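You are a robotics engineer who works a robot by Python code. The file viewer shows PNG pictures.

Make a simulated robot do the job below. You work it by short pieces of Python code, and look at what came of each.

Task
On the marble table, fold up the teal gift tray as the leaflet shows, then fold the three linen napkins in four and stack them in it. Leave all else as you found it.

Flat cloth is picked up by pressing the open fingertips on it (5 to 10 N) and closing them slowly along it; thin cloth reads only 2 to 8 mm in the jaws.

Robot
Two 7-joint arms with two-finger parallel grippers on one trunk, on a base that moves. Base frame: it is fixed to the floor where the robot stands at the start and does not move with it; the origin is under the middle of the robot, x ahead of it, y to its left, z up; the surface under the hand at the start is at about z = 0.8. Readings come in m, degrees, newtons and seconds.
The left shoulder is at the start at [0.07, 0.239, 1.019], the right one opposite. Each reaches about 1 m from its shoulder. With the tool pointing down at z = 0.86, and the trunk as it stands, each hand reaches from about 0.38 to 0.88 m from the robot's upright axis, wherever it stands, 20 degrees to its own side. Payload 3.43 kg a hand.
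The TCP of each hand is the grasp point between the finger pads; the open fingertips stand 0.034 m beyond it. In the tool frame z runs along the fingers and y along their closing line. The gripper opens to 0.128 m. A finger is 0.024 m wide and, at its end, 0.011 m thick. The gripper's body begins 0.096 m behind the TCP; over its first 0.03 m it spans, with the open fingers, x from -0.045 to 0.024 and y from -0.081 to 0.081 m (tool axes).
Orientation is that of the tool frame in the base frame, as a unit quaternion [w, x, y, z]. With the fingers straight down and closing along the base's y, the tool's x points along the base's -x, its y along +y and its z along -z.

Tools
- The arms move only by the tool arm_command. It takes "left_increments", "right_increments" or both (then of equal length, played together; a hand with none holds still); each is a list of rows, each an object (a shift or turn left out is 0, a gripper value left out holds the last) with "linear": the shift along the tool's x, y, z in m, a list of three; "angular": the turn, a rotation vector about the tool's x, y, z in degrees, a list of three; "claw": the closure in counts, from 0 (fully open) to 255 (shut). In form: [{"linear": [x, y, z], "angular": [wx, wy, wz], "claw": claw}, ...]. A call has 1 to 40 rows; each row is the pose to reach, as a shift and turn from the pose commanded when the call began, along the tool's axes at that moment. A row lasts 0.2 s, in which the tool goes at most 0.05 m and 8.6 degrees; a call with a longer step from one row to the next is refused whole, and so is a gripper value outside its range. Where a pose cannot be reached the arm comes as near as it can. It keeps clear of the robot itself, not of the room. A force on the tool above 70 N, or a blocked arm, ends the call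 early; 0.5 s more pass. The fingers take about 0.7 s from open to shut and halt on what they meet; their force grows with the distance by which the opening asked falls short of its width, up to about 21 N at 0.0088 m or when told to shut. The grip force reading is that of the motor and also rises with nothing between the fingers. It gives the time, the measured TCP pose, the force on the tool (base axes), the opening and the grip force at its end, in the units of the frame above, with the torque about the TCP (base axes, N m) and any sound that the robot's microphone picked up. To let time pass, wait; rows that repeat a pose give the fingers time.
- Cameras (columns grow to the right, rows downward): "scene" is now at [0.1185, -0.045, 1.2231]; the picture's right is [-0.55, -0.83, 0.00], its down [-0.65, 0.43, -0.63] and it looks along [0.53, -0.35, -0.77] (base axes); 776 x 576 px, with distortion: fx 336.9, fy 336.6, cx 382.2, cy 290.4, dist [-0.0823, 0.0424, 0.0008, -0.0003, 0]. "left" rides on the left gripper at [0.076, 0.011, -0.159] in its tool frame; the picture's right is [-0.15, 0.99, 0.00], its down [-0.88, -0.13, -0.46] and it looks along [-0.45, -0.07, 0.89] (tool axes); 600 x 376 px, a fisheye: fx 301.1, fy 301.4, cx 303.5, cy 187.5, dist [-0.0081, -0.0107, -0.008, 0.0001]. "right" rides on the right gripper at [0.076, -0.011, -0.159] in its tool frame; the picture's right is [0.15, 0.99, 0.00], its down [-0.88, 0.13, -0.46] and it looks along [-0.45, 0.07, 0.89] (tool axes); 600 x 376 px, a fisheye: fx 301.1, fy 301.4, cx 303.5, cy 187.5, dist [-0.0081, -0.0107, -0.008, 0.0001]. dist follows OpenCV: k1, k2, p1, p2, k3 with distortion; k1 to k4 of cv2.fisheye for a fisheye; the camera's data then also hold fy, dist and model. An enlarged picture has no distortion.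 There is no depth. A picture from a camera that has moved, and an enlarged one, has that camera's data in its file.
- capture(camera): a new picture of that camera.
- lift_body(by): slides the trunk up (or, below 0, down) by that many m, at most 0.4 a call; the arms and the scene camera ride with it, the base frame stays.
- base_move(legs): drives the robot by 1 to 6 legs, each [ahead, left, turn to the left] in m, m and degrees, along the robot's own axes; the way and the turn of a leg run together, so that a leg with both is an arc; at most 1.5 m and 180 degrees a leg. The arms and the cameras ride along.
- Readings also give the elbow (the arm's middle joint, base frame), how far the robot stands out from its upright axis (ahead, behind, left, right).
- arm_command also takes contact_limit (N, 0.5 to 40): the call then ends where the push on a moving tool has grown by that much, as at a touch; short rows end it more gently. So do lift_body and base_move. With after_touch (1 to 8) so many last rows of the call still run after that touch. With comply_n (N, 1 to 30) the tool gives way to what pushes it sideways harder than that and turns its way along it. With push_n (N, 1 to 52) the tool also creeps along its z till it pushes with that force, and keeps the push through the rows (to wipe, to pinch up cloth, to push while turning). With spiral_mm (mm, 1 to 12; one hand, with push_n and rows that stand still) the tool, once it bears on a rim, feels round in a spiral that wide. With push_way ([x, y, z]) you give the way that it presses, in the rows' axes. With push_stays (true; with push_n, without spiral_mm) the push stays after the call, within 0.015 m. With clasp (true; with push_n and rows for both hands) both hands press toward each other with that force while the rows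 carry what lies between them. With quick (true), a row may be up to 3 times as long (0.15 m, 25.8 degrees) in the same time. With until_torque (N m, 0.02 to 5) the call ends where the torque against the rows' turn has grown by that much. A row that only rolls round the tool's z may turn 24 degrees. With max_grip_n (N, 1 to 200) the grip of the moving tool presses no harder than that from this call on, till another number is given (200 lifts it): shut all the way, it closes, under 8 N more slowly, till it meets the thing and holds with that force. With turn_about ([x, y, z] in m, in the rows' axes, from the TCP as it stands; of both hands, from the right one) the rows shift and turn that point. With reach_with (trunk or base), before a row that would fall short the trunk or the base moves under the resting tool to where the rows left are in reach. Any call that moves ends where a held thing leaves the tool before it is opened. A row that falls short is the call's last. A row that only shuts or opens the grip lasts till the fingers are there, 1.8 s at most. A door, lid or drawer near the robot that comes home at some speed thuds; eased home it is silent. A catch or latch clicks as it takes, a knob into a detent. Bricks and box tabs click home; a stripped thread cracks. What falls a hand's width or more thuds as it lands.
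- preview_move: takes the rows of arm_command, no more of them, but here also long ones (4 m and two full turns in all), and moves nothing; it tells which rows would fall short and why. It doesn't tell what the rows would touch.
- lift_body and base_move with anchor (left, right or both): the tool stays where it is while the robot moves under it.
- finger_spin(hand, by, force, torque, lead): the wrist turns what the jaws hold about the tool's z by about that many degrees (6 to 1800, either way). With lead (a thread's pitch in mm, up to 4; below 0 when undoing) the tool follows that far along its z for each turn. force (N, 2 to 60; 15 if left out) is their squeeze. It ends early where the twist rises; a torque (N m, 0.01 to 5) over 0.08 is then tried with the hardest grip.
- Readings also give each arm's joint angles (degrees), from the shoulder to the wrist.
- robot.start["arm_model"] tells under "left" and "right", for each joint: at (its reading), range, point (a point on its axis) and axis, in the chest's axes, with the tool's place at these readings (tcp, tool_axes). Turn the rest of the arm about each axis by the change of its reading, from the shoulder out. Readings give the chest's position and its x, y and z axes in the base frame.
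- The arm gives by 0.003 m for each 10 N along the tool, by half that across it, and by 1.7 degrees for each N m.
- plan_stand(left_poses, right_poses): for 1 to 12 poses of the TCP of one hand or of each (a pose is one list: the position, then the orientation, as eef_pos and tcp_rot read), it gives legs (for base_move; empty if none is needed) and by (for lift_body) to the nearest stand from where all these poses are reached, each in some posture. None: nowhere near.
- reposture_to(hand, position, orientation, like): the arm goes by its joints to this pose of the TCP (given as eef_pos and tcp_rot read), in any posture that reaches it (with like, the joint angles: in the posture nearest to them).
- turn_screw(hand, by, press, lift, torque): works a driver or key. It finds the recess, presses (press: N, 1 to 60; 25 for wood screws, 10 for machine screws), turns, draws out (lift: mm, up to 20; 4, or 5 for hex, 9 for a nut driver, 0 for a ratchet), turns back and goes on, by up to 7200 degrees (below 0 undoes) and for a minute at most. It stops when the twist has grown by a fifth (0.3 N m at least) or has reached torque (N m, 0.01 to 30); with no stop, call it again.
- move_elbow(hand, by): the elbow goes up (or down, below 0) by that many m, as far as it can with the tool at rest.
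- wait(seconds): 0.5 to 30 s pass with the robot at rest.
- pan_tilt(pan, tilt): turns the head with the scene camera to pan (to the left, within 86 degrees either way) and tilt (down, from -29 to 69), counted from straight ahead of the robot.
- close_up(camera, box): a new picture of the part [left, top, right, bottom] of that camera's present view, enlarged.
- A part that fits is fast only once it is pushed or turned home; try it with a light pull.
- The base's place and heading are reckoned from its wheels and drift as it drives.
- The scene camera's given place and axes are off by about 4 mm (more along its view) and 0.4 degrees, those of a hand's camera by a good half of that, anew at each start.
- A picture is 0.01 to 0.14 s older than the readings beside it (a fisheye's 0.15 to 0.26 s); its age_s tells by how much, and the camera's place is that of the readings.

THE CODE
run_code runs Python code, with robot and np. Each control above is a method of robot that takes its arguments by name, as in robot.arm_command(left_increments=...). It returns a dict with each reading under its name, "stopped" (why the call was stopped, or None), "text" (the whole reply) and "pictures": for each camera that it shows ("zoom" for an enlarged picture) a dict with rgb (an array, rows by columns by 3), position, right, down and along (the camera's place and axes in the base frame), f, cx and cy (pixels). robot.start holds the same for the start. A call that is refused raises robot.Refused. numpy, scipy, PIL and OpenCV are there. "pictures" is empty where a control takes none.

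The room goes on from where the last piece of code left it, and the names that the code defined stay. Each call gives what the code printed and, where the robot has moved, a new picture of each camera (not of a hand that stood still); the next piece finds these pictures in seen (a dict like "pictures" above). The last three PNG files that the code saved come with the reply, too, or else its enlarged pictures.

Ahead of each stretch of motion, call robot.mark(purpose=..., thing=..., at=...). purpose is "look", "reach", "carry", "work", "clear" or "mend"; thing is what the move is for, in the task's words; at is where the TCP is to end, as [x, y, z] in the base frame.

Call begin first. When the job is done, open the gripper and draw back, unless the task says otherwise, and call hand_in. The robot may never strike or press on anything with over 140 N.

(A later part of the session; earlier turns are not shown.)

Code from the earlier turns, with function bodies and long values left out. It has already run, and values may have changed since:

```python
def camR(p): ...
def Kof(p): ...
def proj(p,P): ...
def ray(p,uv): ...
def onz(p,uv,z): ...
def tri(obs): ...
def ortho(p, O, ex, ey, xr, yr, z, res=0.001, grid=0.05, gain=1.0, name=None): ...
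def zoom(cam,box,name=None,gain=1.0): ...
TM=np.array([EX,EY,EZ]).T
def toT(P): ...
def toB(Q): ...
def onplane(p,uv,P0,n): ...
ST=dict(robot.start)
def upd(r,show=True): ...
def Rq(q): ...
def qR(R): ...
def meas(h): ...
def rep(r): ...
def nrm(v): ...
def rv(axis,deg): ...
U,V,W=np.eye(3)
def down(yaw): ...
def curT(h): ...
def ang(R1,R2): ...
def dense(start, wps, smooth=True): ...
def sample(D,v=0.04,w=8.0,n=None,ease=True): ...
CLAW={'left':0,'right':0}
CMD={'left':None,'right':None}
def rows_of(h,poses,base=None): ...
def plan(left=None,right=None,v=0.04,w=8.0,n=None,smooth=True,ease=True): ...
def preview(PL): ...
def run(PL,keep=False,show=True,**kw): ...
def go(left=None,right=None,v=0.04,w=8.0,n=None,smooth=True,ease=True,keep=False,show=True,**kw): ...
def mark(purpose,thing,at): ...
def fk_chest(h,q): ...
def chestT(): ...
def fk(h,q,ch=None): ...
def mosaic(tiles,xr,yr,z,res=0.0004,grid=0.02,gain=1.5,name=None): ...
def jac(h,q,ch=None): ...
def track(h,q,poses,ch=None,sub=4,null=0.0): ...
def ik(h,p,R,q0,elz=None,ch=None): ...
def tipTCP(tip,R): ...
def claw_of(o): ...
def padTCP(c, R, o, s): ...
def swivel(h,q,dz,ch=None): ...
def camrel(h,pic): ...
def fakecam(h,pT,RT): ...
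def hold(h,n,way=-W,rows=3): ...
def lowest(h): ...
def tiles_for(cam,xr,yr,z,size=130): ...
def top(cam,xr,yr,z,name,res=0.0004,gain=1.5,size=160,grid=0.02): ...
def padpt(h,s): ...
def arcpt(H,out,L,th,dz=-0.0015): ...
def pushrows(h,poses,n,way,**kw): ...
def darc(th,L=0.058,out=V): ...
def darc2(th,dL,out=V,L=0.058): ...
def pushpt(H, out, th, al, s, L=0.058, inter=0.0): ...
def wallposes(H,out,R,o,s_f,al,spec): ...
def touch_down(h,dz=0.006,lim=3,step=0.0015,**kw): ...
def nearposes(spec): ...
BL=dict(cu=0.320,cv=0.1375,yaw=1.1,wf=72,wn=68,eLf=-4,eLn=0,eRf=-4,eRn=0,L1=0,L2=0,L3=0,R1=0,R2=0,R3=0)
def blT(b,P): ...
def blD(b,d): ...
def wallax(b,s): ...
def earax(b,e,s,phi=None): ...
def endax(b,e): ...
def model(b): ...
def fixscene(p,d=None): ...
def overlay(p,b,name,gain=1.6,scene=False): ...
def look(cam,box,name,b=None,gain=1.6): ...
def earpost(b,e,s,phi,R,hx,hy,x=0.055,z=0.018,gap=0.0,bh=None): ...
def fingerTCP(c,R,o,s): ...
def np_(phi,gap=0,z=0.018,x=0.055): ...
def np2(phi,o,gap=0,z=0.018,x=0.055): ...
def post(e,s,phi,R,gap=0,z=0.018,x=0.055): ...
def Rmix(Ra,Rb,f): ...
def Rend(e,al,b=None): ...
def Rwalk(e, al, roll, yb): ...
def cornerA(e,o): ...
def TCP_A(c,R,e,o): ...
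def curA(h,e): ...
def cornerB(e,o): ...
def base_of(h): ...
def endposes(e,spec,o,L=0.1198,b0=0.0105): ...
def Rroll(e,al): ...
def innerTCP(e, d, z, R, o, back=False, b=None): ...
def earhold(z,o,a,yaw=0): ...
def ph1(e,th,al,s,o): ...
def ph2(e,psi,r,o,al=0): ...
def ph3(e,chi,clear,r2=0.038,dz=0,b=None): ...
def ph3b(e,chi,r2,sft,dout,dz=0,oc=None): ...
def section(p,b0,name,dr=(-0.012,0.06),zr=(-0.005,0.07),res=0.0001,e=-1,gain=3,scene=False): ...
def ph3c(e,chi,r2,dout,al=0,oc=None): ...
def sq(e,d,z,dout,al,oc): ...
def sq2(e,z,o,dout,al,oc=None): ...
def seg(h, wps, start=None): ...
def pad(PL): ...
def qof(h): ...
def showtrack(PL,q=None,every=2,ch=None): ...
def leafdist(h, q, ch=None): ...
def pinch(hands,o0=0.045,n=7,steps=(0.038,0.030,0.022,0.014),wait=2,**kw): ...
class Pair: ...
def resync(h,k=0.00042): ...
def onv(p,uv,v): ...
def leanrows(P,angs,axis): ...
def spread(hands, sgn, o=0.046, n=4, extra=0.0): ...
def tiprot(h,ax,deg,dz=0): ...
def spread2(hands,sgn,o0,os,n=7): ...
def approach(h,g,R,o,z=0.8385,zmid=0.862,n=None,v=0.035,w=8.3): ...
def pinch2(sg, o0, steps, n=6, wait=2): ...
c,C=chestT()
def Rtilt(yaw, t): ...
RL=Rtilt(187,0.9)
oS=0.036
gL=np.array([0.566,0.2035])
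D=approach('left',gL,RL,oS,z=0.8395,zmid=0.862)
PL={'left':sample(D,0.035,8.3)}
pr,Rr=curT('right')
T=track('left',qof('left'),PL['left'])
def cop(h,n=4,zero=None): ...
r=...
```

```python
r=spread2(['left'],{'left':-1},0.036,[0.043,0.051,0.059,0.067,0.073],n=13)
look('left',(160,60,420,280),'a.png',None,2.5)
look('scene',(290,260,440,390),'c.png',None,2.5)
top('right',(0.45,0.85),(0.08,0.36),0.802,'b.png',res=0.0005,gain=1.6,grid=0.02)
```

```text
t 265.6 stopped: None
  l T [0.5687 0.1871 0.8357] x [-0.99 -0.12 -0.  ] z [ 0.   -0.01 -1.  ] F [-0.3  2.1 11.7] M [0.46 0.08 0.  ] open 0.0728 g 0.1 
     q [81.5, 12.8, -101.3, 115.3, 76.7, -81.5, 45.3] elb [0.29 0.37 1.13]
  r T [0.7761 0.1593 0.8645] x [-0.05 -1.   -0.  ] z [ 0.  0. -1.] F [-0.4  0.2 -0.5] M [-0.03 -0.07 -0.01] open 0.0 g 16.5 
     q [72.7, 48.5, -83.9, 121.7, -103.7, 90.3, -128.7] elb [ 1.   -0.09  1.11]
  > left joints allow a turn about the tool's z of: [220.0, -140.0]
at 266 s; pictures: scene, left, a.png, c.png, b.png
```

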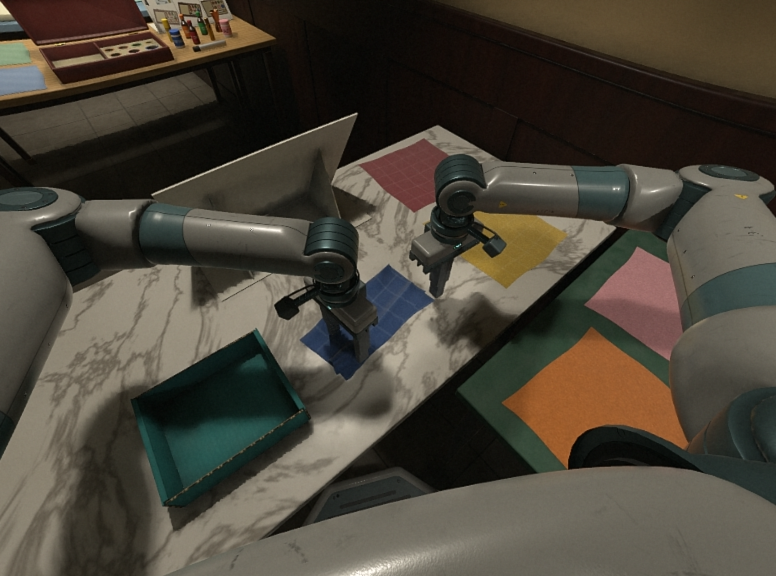

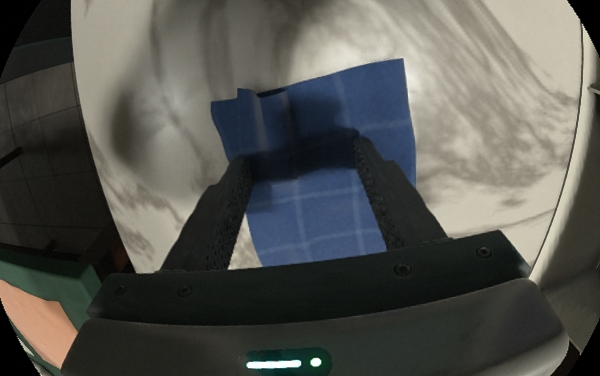

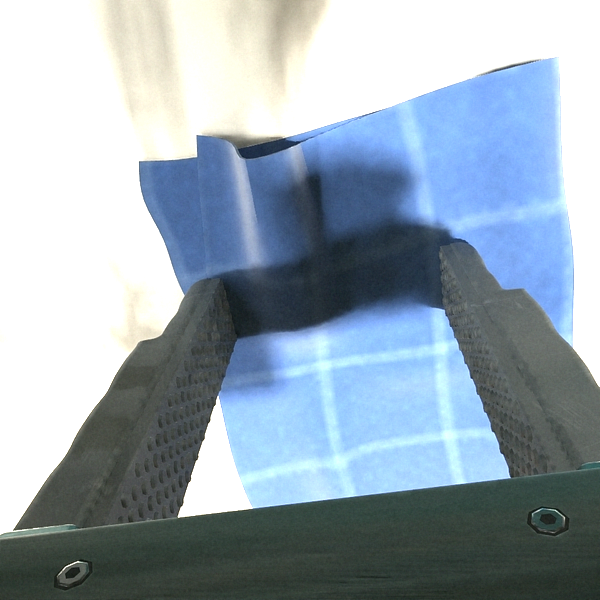

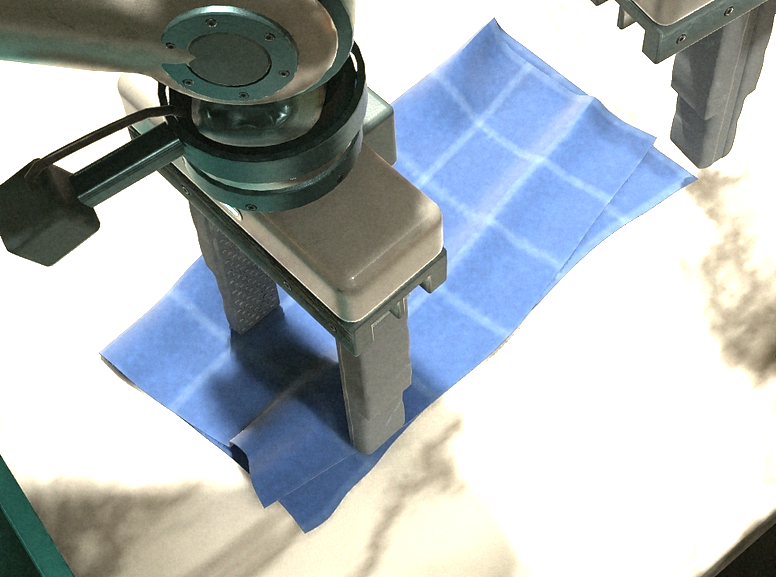

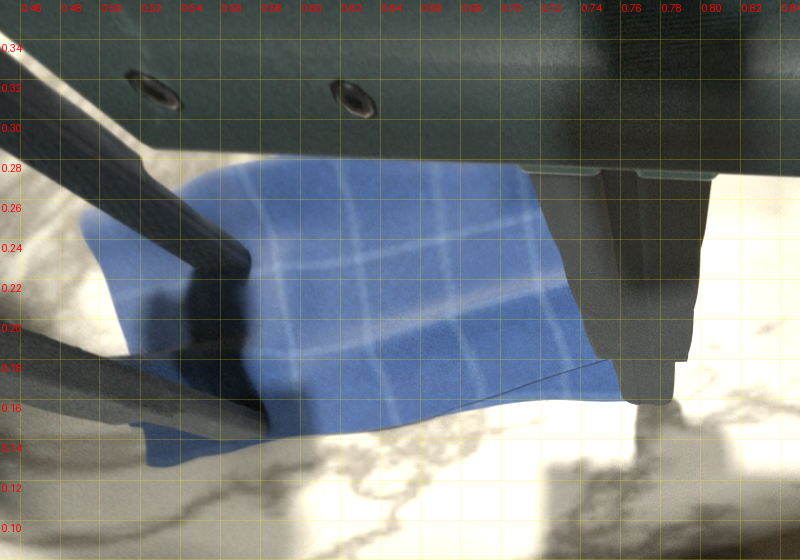

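```python
def mkpair(M,phi,w,lam):
    P=Pair();P.M=np.array(M,float);P.phi=phi;P.w=w
    P.R={'left':rv(V,-lam)@down(180),'right':rv(V,lam)@down(0)};return P
def leafd(h,q,ch=None):
    p,R,pts,_=fk(h,q,ch)
    S=np.array([[u,0.47+0.16*t,1.06-0.26*t] for u in np.linspace(0.41,0.85,23) for t in np.linspace(0,1,14)])
    d=leafdist(h,q,ch)
    return min(d[0],d[1],round(float(np.linalg.norm(S-pts[3],axis=1).min()-0.09),3))
resync('left');CMD['right']=None
pl,Rl=curT('left')
for lam in(7,9,11,13):
    P2=mkpair([0.633,0.212,0.822],-78,0.117,lam);G=P2.poses(P2.M,P2.phi,0,claw=claw_of(0.05))
    D={'left':dense((*base_of('left'),CLAW['left']),[(pl+[0,0,0.018],Rl),(np.r_[0.585,0.25,0.866],Rmix(Rl,G['left'][1],0.6)),G['left']]),
       'right':dense((*base_of('right'),CLAW['right']),[(np.r_[0.745,0.148,0.865],Rmix(curT('right')[1],G['right'][1],0.6)),G['right']])}
    N=max(sample(d,0.035,8.3,'count') for d in D.values());PL={h:sample(d,0.035,8.3,N) for h,d in D.items()}
    print(lam,end=' ');r=preview(PL)
    if 'every row' in r['text']:break
qq=showtrack(PL,every=30);print([leafd(h,qq[h]) for h in qq])
top('scene',(0.15,0.55),(0.05,0.35),0.8608-0.005,'a.png',res=0.0005,gain=1.6,grid=0.02)
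```

```text
7 12 rows: every row is in reach
l 0 [0.569 0.187 0.852] [  83.   13. -100.  115.   79.  -82.   45.] 0.0 elb [0.29 0.37 1.14]
l 11 [0.62  0.273 0.856] [ 84.  13. -99.  95.  90. -77. -62.] 0.0 elb [0.29 0.37 1.15]
r 0 [0.772 0.156 0.865] [  72.   49.  -84.  122. -104.   89. -130.] 0.0 elb [ 1.   -0.09  1.11]
r 11 [0.646 0.151 0.856] [  70.   37.  -87.  132. -114.   91. -122.] 0.0 elb [ 0.96 -0.02  1.08]
[0.072, 0.267]
at 266 s; pictures: scene, a.png
```

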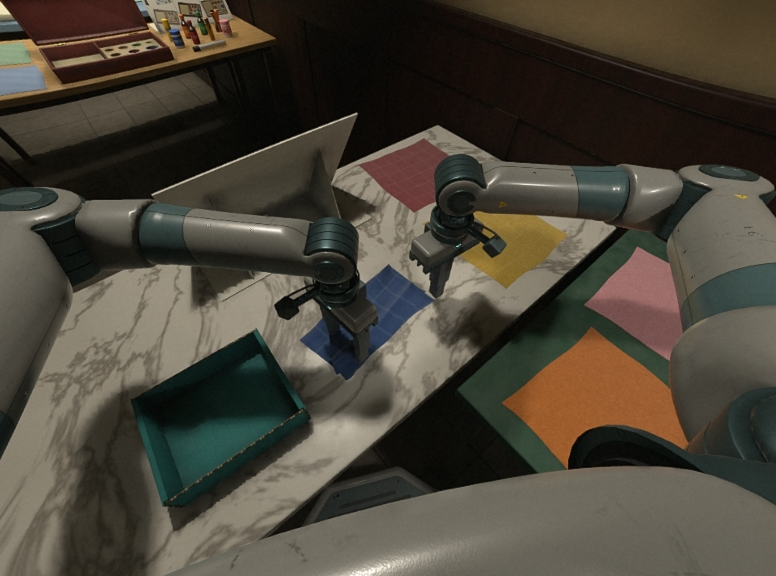

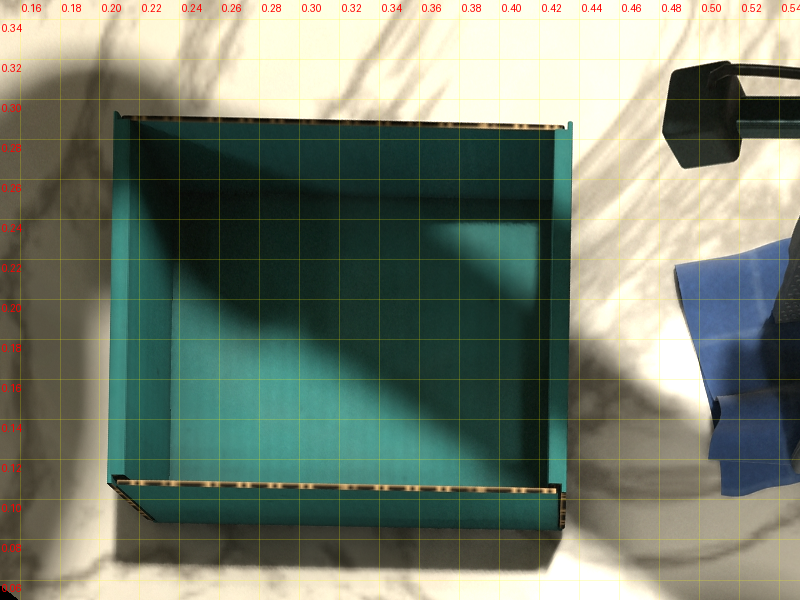

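```python
lam=8
P2=mkpair([0.633,0.212,0.822],-78,0.117,lam);G=P2.poses(P2.M,P2.phi,0,claw=claw_of(0.05))
D={'left':dense((*base_of('left'),CLAW['left']),[(pl+[0,0,0.018],Rl),(np.r_[0.585,0.25,0.866],Rmix(Rl,G['left'][1],0.6)),G['left']]),
   'right':dense((*base_of('right'),CLAW['right']),[(np.r_[0.745,0.148,0.865],Rmix(curT('right')[1],G['right'][1],0.6)),G['right']])}
N=max(sample(d,0.035,8.3,'count') for d in D.values());PLa={h:sample(d,0.035,8.3,N) for h,d in D.items()}
BL.update(cu=0.3255,cv=0.2015,yaw=-1.2)
vv=0.2015
wp=[([0.631,0.212,0.88],-80,0),([0.60,0.208,0.945],-84,0),([0.52,0.202,0.957],-89,0),([0.43,vv,0.95],-91.2,3),([0.37,vv,0.915],-91.2,10),([0.325,vv,0.855],-91.2,16),([0.298,vv,0.81],-91.2,20)]
PLb=P2.plan(wp,v=0.035,start=([0.633,0.212,0.802],-78,0,0.117))
ALL={h:PLa[h]+PLb[h] for h in PLa}
preview(ALL);qq=showtrack(ALL,every=4)
print(min(leafd('left',t[0]) for t in track('left',qof('left'),ALL['left'])))
```

```text
30 rows: right hand would fall short: row 28, 29, 30 (row 28: the arm would meet the robot's body; short by 0.019 m and 1.0 degrees; no clear posture reaches the last pose from here; it does with the base 0.0 m ahead and 0.1 to the left and the trunk moved by -0.15; with reach_with the robot looks for a place from which the rows are in reach)
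l 0 [0.569 0.187 0.852] [  83.   13. -100.  115.   79.  -82.   45.] 0.0 elb [0.29 0.37 1.14]
l 4 [0.576 0.224 0.865] [  85.   16. -100.  111.   83.  -78.    5.] 0.0 elb [0.27 0.38 1.16]
l 8 [0.596 0.262 0.864] [ 85.  16. -99. 102.  88. -77. -38.] 0.0 elb [0.27 0.38 1.16]
l 12 [0.62  0.274 0.852] [ 84.  13. -99.  94.  90. -77. -63.] 0.0 elb [0.29 0.37 1.15]
l 16 [0.602 0.272 0.97 ] [ 93.  15. -93.  99. 100. -84. -66.] 0.0 elb [0.27 0.38 1.22]
l 20 [0.497 0.265 0.99 ] [ 95.  29. -92. 116. 101. -86. -69.] 0.0 elb [0.17 0.39 1.23]
l 24 [0.372 0.265 0.953] [ 89.  52. -92. 133.  94. -78. -78.] 0.0 elb [0.   0.35 1.19]
l 28 [0.294 0.265 0.852] [ 75.  69. -97. 135.  80. -60. -94.] 0.0 elb [-0.11  0.28  1.15]
l 29 [0.288 0.265 0.842] [ 73.  70. -97. 134.  79. -58. -96.] 0.0 elb [-0.12  0.27  1.14]
r 0 [0.772 0.156 0.865] [  72.   49.  -84.  122. -104.   89. -130.] 0.0 elb [ 1.   -0.09  1.11]
r 4 [0.728 0.148 0.864] [  71.   47.  -85.  129. -109.   88. -130.] 0.0 elb [ 1.   -0.08  1.1 ]
r 8 [0.677 0.149 0.859] [  70.   41.  -86.  132. -113.   89. -125.] 0.0 elb [ 0.98 -0.05  1.08]
r 12 [0.646 0.15  0.852] [  69.   37.  -87.  133. -116.   90. -121.] 0.0 elb [ 0.96 -0.02  1.07]
r 16 [0.618 0.146 0.97 ] [  81.   32.  -78.  137.  -98.   98. -108.] 0.0 elb [0.94 0.03 1.14]
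r 20 [0.497 0.139 0.99 ] [ 84.  11. -80. 135. -95. 102. -82.] 0.0 elb [0.83 0.13 1.16]
r 24 [0.369 0.138 0.953] [ 85. -13. -89. 121. -98. 106. -71.] 0.0 elb [0.66 0.19 1.16]
r 28 [0.291 0.139 0.852] [  69.  -23. -100.  105. -112.  113.  -76.] 0.0279 elb [0.58 0.17 1.06]
r 29 [0.285 0.139 0.842] [  68.  -23. -101.  104. -113.  113.  -77.] 0.0352 elb [0.57 0.17 1.05]
0.062
at 266 s; pictures: scene
```

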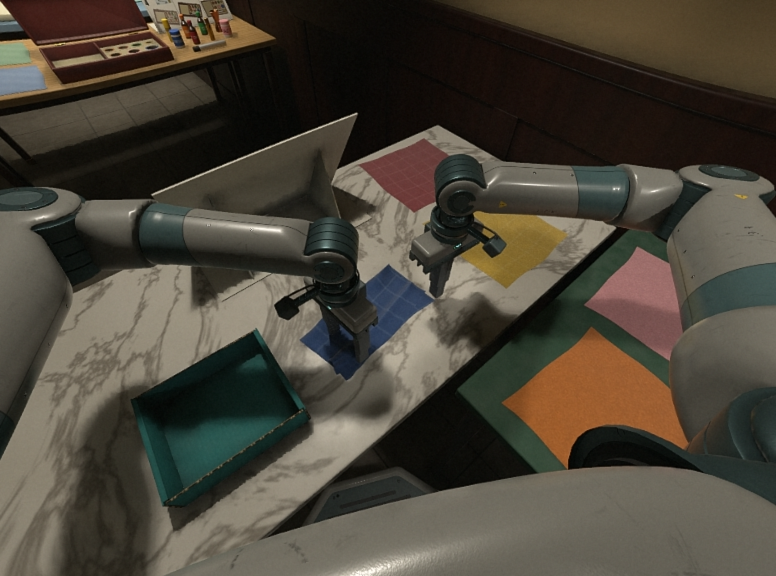

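```python
for tl in(12,8,4):
    wp=[([0.631,0.212,0.88],-80,0),([0.60,0.208,0.945],-84,0),([0.52,0.202,0.957],-89,0),([0.43,vv,0.95],-91.2,0),([0.37,vv,0.915],-91.2,tl*0.4),([0.325,vv,0.855],-91.2,tl*0.7),([0.298,vv,0.81],-91.2,tl)]
    PLb=P2.plan(wp,v=0.035,start=([0.633,0.212,0.802],-78,0,0.117))
    e1=P2.poses([0.272,vv,0.812],-91.2,tl);e2=P2.poses([0.275,vv,0.85],-91.2,tl)
    ALL={h:PLa[h]+PLb[h]+[e1[h],e2[h]] for h in PLa}
    print(tl,end=' ');preview(ALL)
```

```text
12 32 rows: right hand would fall short: row 30, 31, 32 (row 30: the arm would meet the robot's body; short by 0.012 m and 1.0 degrees; no clear posture reaches the last pose from here; it does with the base 0.0 m ahead and 0.1 to the left and the trunk moved by -0.15; with reach_with the robot looks for a place from which the rows are in reach)
8 32 rows: right hand would fall short: row 31, 32 (row 31: the arm would meet the robot's body; short by 0.017 m and 0.0 degrees; no clear posture reaches the last pose from here; it does with the base 0.0 m ahead and 0.1 to the left and the trunk moved by -0.15; it does with the tool turned by [28.0, 11.0, 0.0] degrees about the base axes; with reach_with the robot looks for a place from which the rows are in reach)
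4 32 rows: every row is in reach
at 266 s; pictures: scene
```

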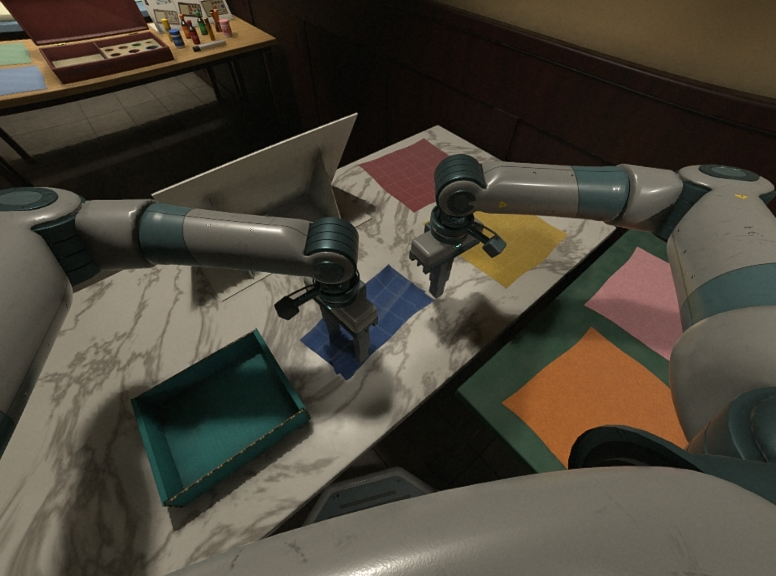

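```python
mark('reach','blue linen napkin: middle line for the second fold',G['right'][0]-[0,0,0.02])
r=run(PLa)
top('left',(0.48,0.80),(0.10,0.34),0.802,'a.png',res=0.0004,gain=1.8,grid=0.02)
top('right',(0.48,0.80),(0.10,0.34),0.802,'b.png',res=0.0004,gain=1.8,grid=0.02)
```

```text
t 268.9 stopped: None
  l T [0.6187 0.2721 0.8547] x [-0.21  0.97 -0.15] z [ 0.03 -0.15 -0.99] F [-0.9 -0.   0.1] M [ 0.01 -0.15  0.01] open 0.0518 g 0.0 
     q [84.0, 13.4, -98.7, 95.6, 90.6, -76.3, -62.1] elb [0.28 0.37 1.15]
  r T [0.6467 0.1503 0.8557] x [ 0.21 -0.97 -0.13] z [-0.03  0.13 -0.99] F [ 0.1  0.3 -0.4] M [-0.04  0.02  0.01] open 0.0511 g 0.0 
     q [69.4, 36.9, -86.4, 133.6, -114.9, 90.9, -121.0] elb [ 0.96 -0.02  1.07]
  > left joints allow a turn about the tool's z of: [100.0, -230.0]
  > right joints allow a turn about the tool's z of: [300.0, -60.0]
at 269 s; pictures: scene, right, left, a.png, b.png
```

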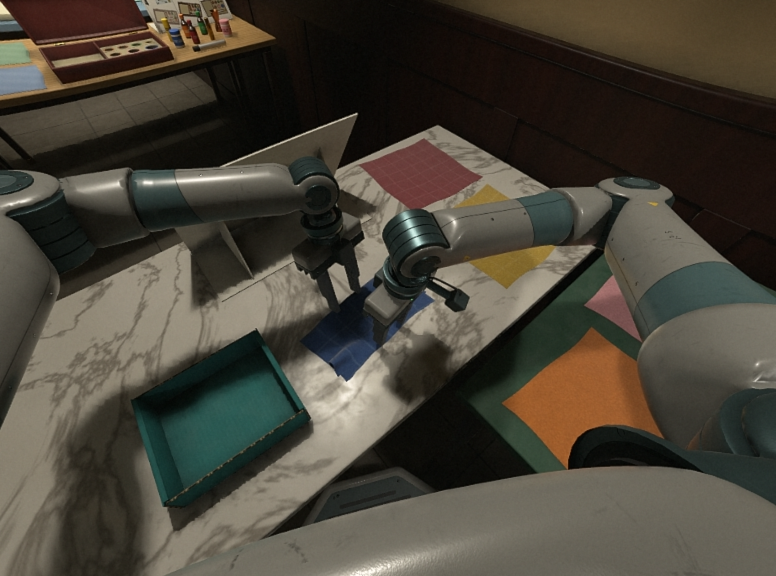

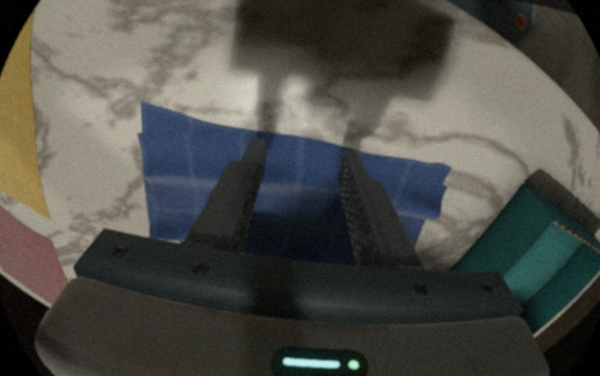

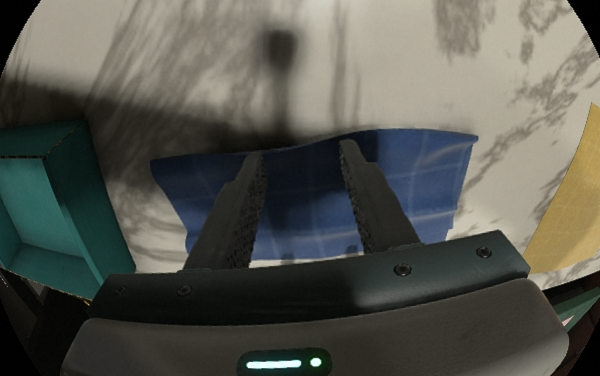

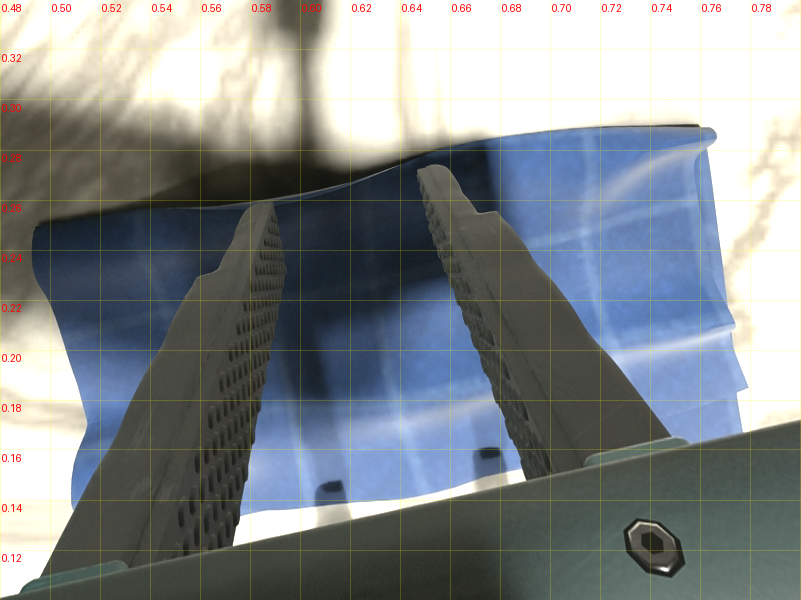

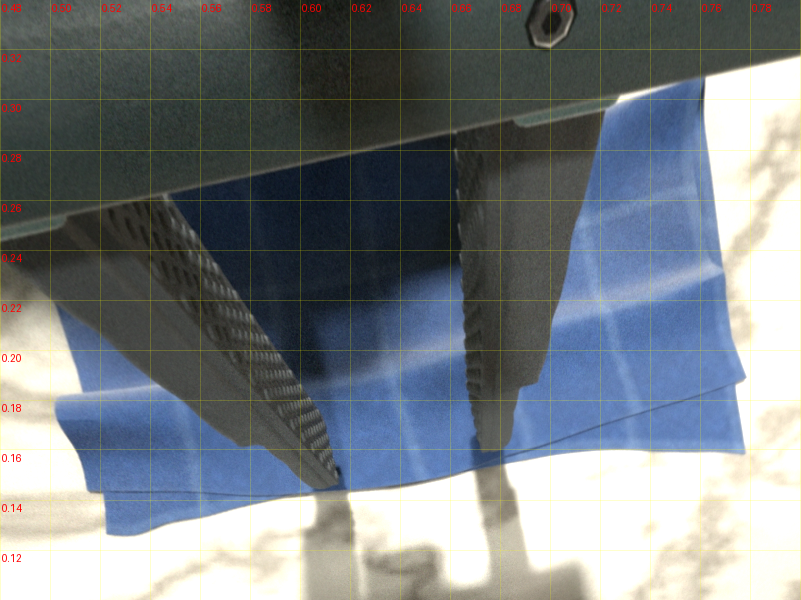

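```python
lam=9
P2=mkpair([0.6368,0.211,0.806],-80.2,0.114,lam);G=P2.poses(P2.M,P2.phi,0,claw=claw_of(0.05))
CMD['left']=CMD['right']=None
PL={h:seg(h,[(*G[h],2)]) for h in G}
r=preview(PL)
if 'every row' in r['text']:
    mark('reach','blue linen napkin: pinch the middle line',G['right'][0])
    r=run(PL)
    r=pinch(['left','right'],n=8,steps=(0.041,0.031,0.021,0.013))
    look('left',(170,70,430,290),'a.png',None,2.5)
    look('right',(170,70,430,290),'b.png',None,3)
    look('scene',(290,260,440,390),'c.png',None,2.5)
```

```text
2 rows: every row is in reach
t 270.7 stopped: None
  l T [0.6273 0.2729 0.8395] x [-0.17  0.97 -0.15] z [ 0.02 -0.15 -0.99] F [-0.9 -0.   0.5] M [ 0.02 -0.15  0.02] open 0.049 g 0.0 
     q [82.7, 11.9, -99.1, 92.7, 90.1, -76.2, -65.8] elb [0.29 0.37 1.14]
  r T [0.648  0.1501 0.8395] x [ 0.17 -0.97 -0.16] z [-0.03  0.16 -0.99] F [-0.9  0.3 -1. ] M [-0.04 -0.16 -0.03] open 0.0511 g 0.1 
     q [67.3, 37.5, -87.2, 133.6, -118.8, 89.8, -119.5] elb [ 0.96 -0.03  1.06]
  > left joints allow a turn about the tool's z of: [100.0, -240.0]
  > right joints allow a turn about the tool's z of: [310.0, -80.0]
t 282.5 stopped: None
  l T [0.6272 0.2726 0.8364] x [-0.16  0.97 -0.16] z [ 0.03 -0.16 -0.99] F [-2.3 -0.2  8.3] M [ 0.06 -0.23  0.02] open 0.0035 g 5.5 
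     q [82.0, 12.0, -98.7, 92.5, 89.8, -76.1, -66.3] elb [0.29 0.37 1.13]
  r T [0.6476 0.151  0.8362] x [ 0.17 -0.97 -0.16] z [-0.03  0.16 -0.99] F [0.9 0.3 6.4] M [-0.04  0.04  0.01] open 0.0109 g 19.6 
     q [66.9, 37.5, -87.4, 133.3, -119.8, 89.5, -119.3] elb [ 0.96 -0.03  1.06]
  > left joints allow a turn about the tool's z of: [100.0, -240.0]
  > right joints allow a turn about the tool's z of: [310.0, -80.0]
at 283 s; pictures: scene, right, left, a.png, b.png, c.png
```

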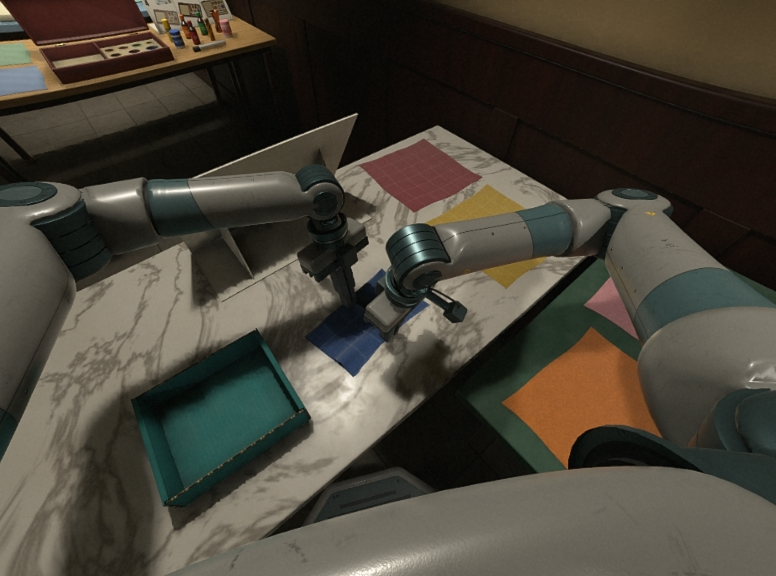

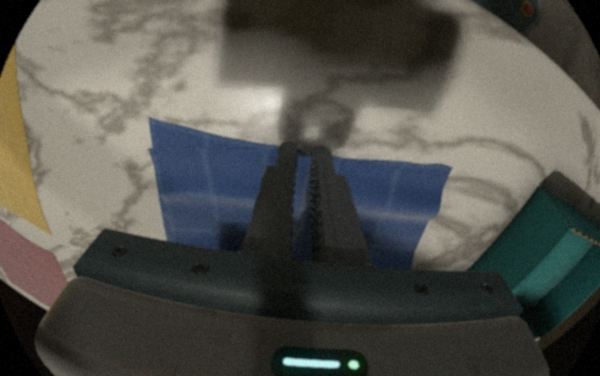

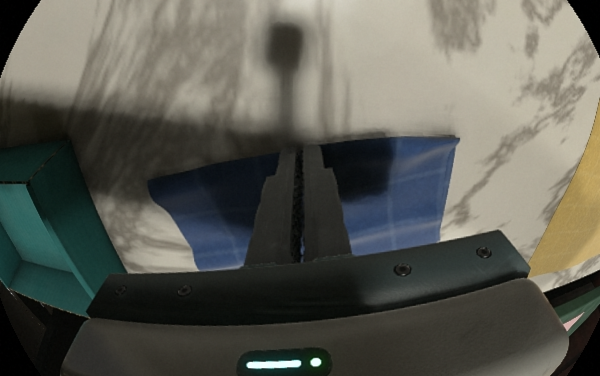

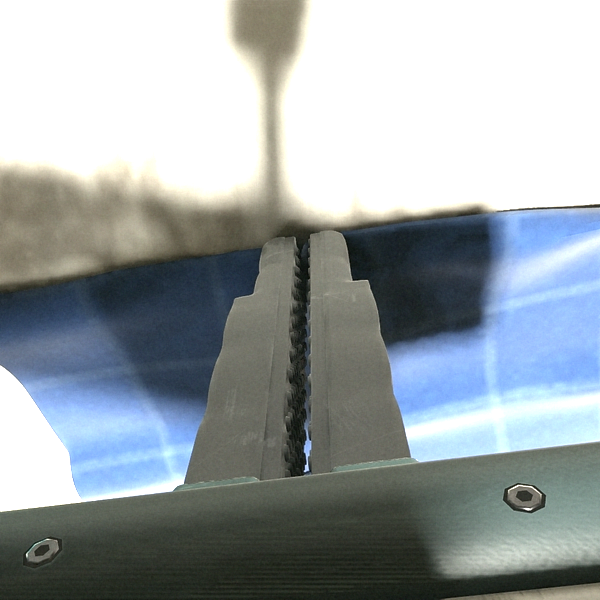

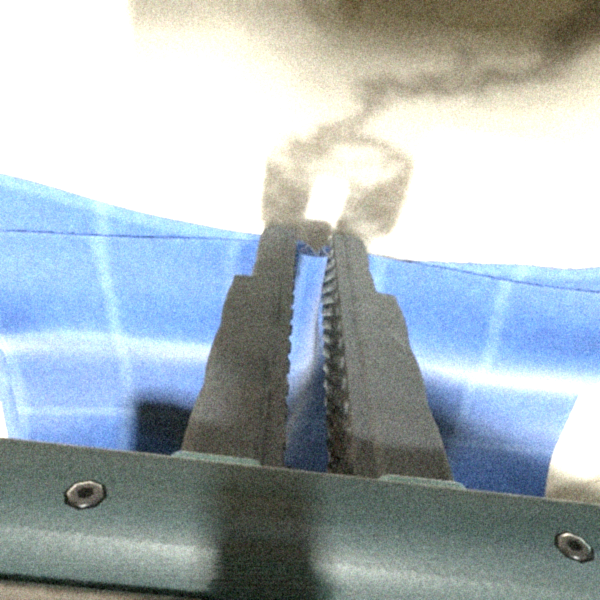

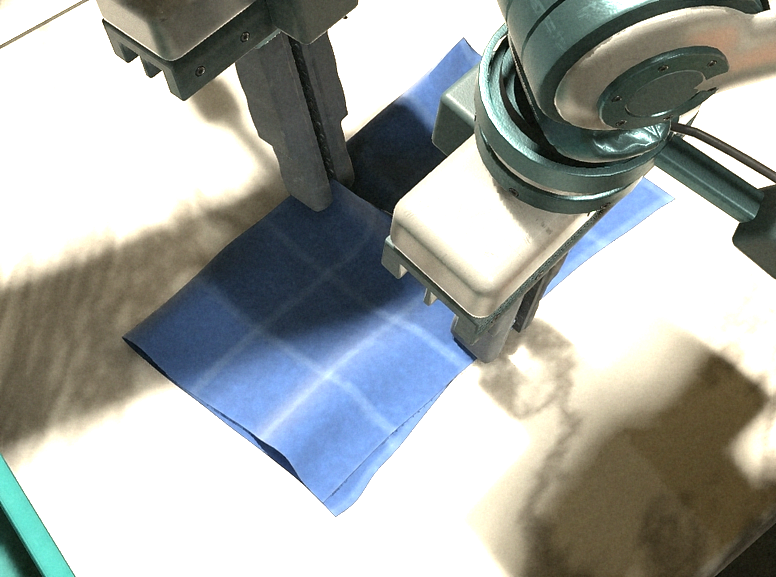

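```python
def refresh(hands,up=0.002):
    rows=[{'linear':[0,0,-up],'claw':230},{'linear':[0,0,-up],'claw':255},{'linear':[0,0,-up],'claw':255}]
    r=robot.arm_command(**{h+'_increments':rows for h in hands})
    for h in hands: CMD[h]=None
    return upd(r)
mark('reach','blue linen napkin: firm up the pinch',curT('right')[0])
r=refresh(['left','right'],0.0025)
look('left',(220,90,400,260),'a.png',None,3.5)
look('right',(220,90,400,260),'b.png',None,3)
```

```text
t 283.6 stopped: None
  l T [0.6268 0.2731 0.8365] x [-0.16  0.97 -0.16] z [ 0.03 -0.16 -0.99] F [-0.6 -0.3  2.9] M [ 0.05 -0.08  0.  ] open 0.0024 g 21.2 
     q [82.0, 12.1, -98.7, 92.6, 89.8, -76.1, -66.2] elb [0.29 0.37 1.14]
  r T [0.6479 0.1504 0.8363] x [ 0.17 -0.97 -0.16] z [-0.03  0.16 -0.99] F [-0.1  0.4  2.3] M [ 0.03 -0.01  0.  ] open 0.0105 g 19.5 
     q [66.8, 37.6, -87.4, 133.6, -119.9, 89.5, -119.2] elb [ 0.96 -0.03  1.06]
  > left joints allow a turn about the tool's z of: [100.0, -240.0]
  > right joints allow a turn about the tool's z of: [310.0, -80.0]
at 284 s; pictures: scene, a.png, b.png
```

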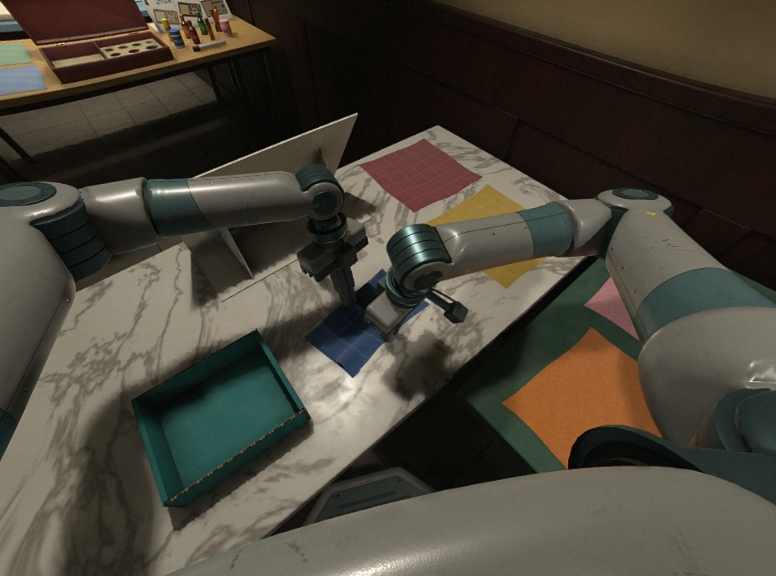

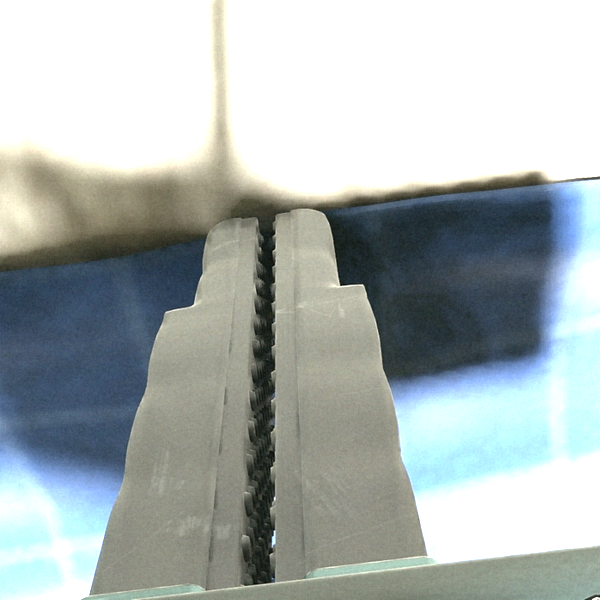

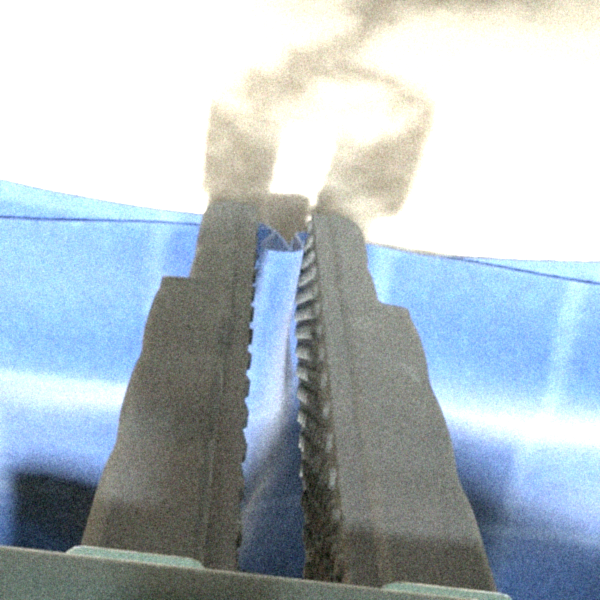

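```python
Pn=Pair();print(Pn.M,Pn.phi,Pn.w)
P2.M=Pn.M;P2.w=Pn.w;P2.phi=Pn.phi
resync('left');resync('right')
wp=[([0.634,0.211,0.88],-81,0),([0.61,0.208,0.94],-84,0),([0.55,0.203,0.957],-88,0)]
PL=P2.plan(wp,v=0.03,start=(Pn.M,Pn.phi,0,Pn.w))
r=preview(PL)
if 'every row' in r['text']:
    mark('carry','blue linen napkin: lift the middle line, the halves fold together',PL['right'][-1][0])
    r=run(PL,keep=True)
    look('left',(200,50,400,230),'a.png',None,2.5)
    look('right',(200,50,400,230),'b.png',None,3)
    look('scene',(230,230,430,420),'c.png',None,2.5)
```

```text
[0.6374 0.2118 0.8028] -80.2510413560549 0.11350435029392127
9 rows: every row is in reach
t 286.4 stopped: None
  l T [0.548  0.2642 0.991 ] x [-0.03  0.99 -0.15] z [ 0.01 -0.15 -0.99] F [-0.2 -1.1  0. ] M [ 0.21 -0.05  0.  ] open 0.0024 g 20.6 
     q [94.4, 22.3, -90.9, 109.0, 101.9, -86.0, -67.7] elb [0.22 0.38 1.23]
  r T [0.5512 0.1422 0.9895] x [ 0.04 -0.99 -0.15] z [ 0.    0.15 -0.99] F [ 0.1  0.8 -0.3] M [-0.11  0.02  0.  ] open 0.0105 g 19.5 
     q [86.5, 19.9, -80.8, 137.9, -95.1, 98.4, -89.4] elb [0.88 0.09 1.18]
  > left joints allow a turn about the tool's z of: [100.0, -280.0]
  > right joints allow a turn about the tool's z of: [260.0, -80.0]
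at 286 s; pictures: scene, right, left, a.png, b.png, c.png
```

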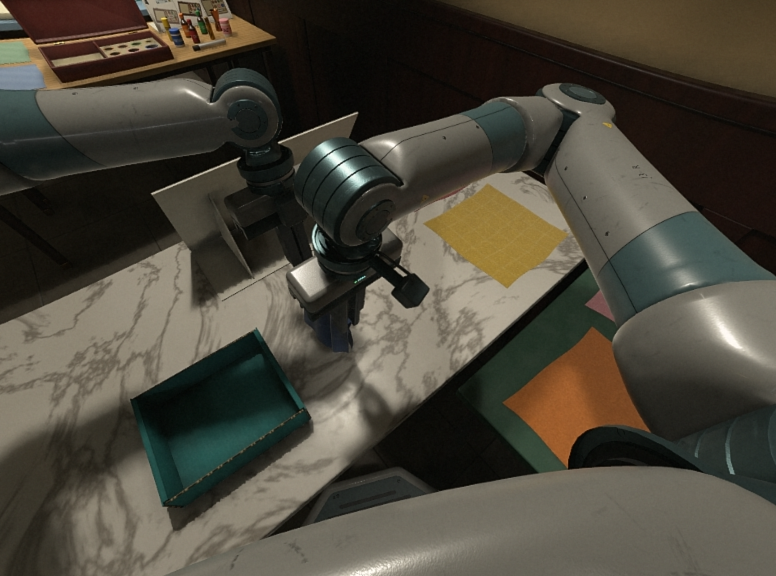

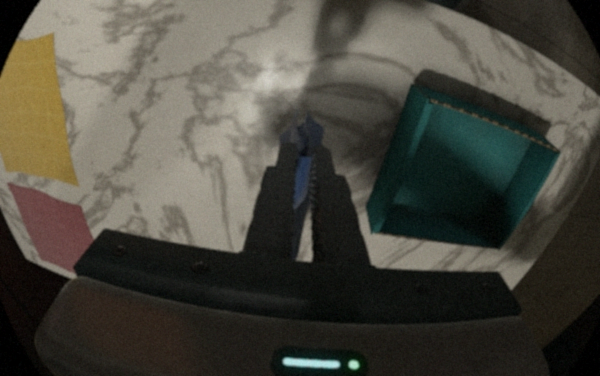

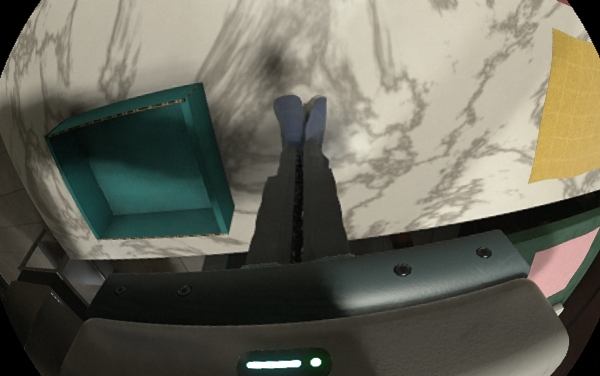

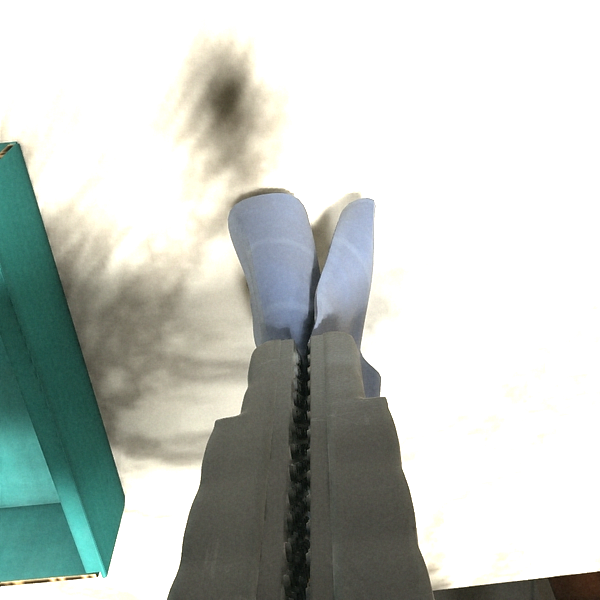

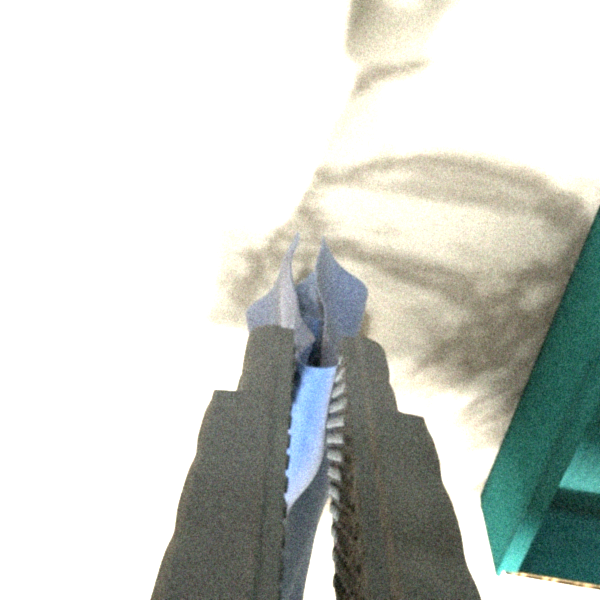

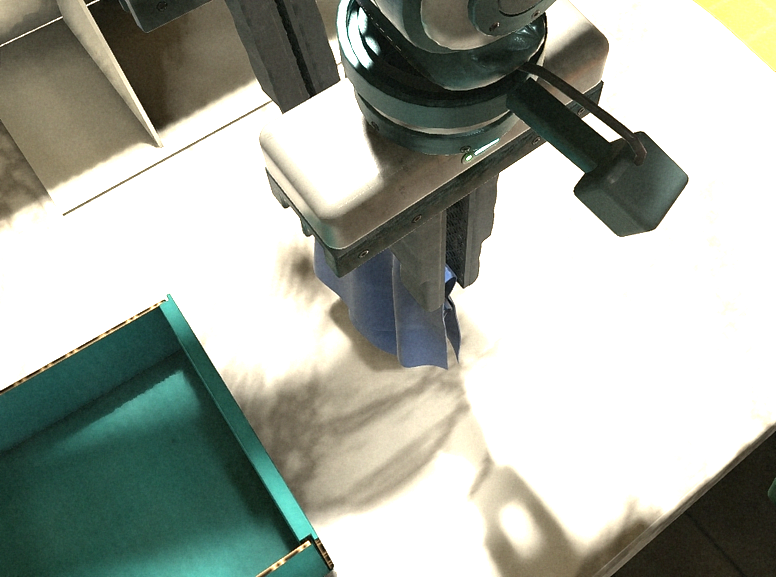

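```python
a=look('scene',(295,300,365,362),'a.png',None,4)
b=look('right',(268,105,338,175),'b.png',None,4)
c=look('left',(262,85,338,160),'c.png',None,2.5)
print(toT(np.array(a['position'])),toT(np.array(b['position'])),toT(np.array(c['position'])))
```

```text
[ 0.4309 -0.0947  1.3961] [0.5645 0.0435 1.1359] [0.5562 0.3633 1.1377]
at 286 s; pictures: a.png, b.png, c.png
```

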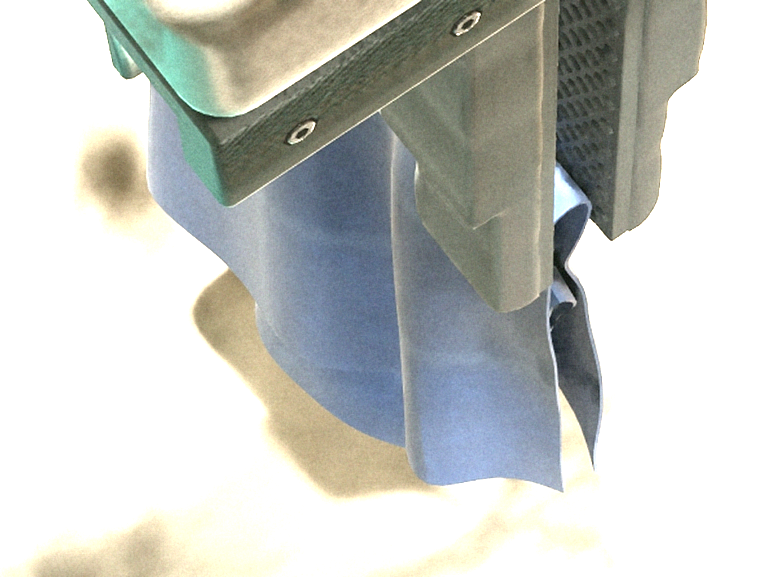

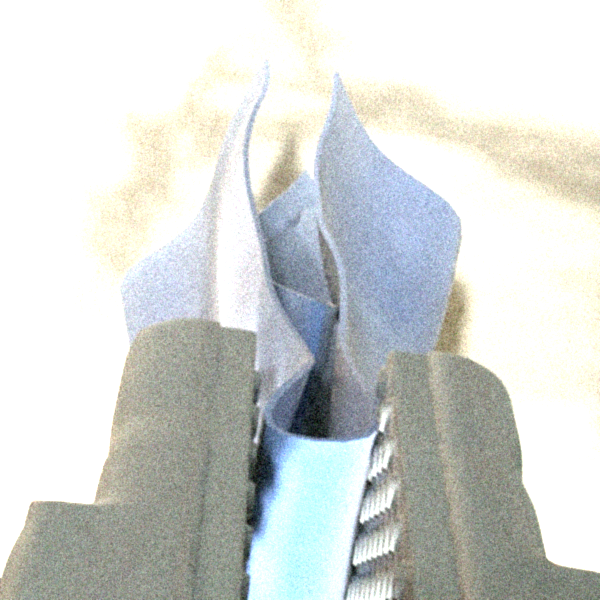

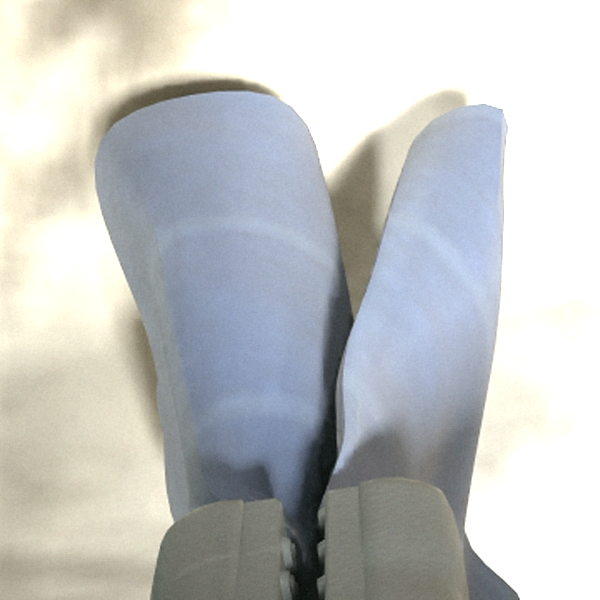

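```python
fa=fixscene(a)
def T3(*obs):
    X,e=tri([(p,np.array([uv],float)) for p,uv in obs]);return toT(X).round(4),np.round(e,4)
print('outer ridge end',T3((fa,(578,205)),(b,(320,438))))
print('outer corner -u',T3((fa,(562,491)),(b,(336,73))))
print('outer corner +u',T3((fa,(594,468)),(b,(267,62))))
print('inner ridge end',T3((fa,(570,300)),(b,(303,297))))
for uv in[(305,175),(260,212),(275,285),(335,308)]:
    d=TM.T@ray(b,np.array([uv],float))[0];o=toT(np.array(b['position']))
    print(uv,[(o+d*(z-o[2])/d[2]).round(3).tolist() for z in(0.93,0.9,0.85,0.82)])
for uv in[(150,190),(258,330),(400,445),(425,482)]:
    d=TM.T@ray(fa,np.array([uv],float))[0];o=toT(np.array(fa['position']))
    print(uv,[(o+d*(z-o[2])/d[2]).round(3).tolist() for z in(0.86,0.84,0.82)])
```

```text
outer ridge end (array([0.5513, 0.1302, 0.9831]), array([0., 0.]))
outer corner -u (array([0.5483, 0.1493, 0.8527]), array([0.0006, 0.0006]))
outer corner +u (array([0.5572, 0.1519, 0.8469]), array([0.0005, 0.0005]))
inner ridge end (array([0.552 , 0.14  , 0.9383]), array([0.0005, 0.0005]))
(305, 175) [[0.554, 0.132, 0.93], [0.552, 0.144, 0.9], [0.549, 0.166, 0.85], [0.548, 0.179, 0.82]]
(260, 212) [[0.557, 0.136, 0.93], [0.556, 0.15, 0.9], [0.554, 0.172, 0.85], [0.553, 0.186, 0.82]]
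(275, 285) [[0.554, 0.144, 0.93], [0.553, 0.158, 0.9], [0.551, 0.183, 0.85], [0.549, 0.197, 0.82]]
(335, 308) [[0.548, 0.145, 0.93], [0.546, 0.16, 0.9], [0.542, 0.185, 0.85], [0.539, 0.199, 0.82]]
(150, 190) [[0.519, 0.252, 0.86], [0.522, 0.264, 0.84], [0.525, 0.277, 0.82]]
(258, 330) [[0.519, 0.211, 0.86], [0.522, 0.222, 0.84], [0.525, 0.233, 0.82]]
(400, 445) [[0.528, 0.173, 0.86], [0.531, 0.182, 0.84], [0.535, 0.192, 0.82]]
(425, 482) [[0.527, 0.163, 0.86], [0.531, 0.172, 0.84], [0.534, 0.182, 0.82]]
at 286 s; pictures: none, as the robot has not moved
```

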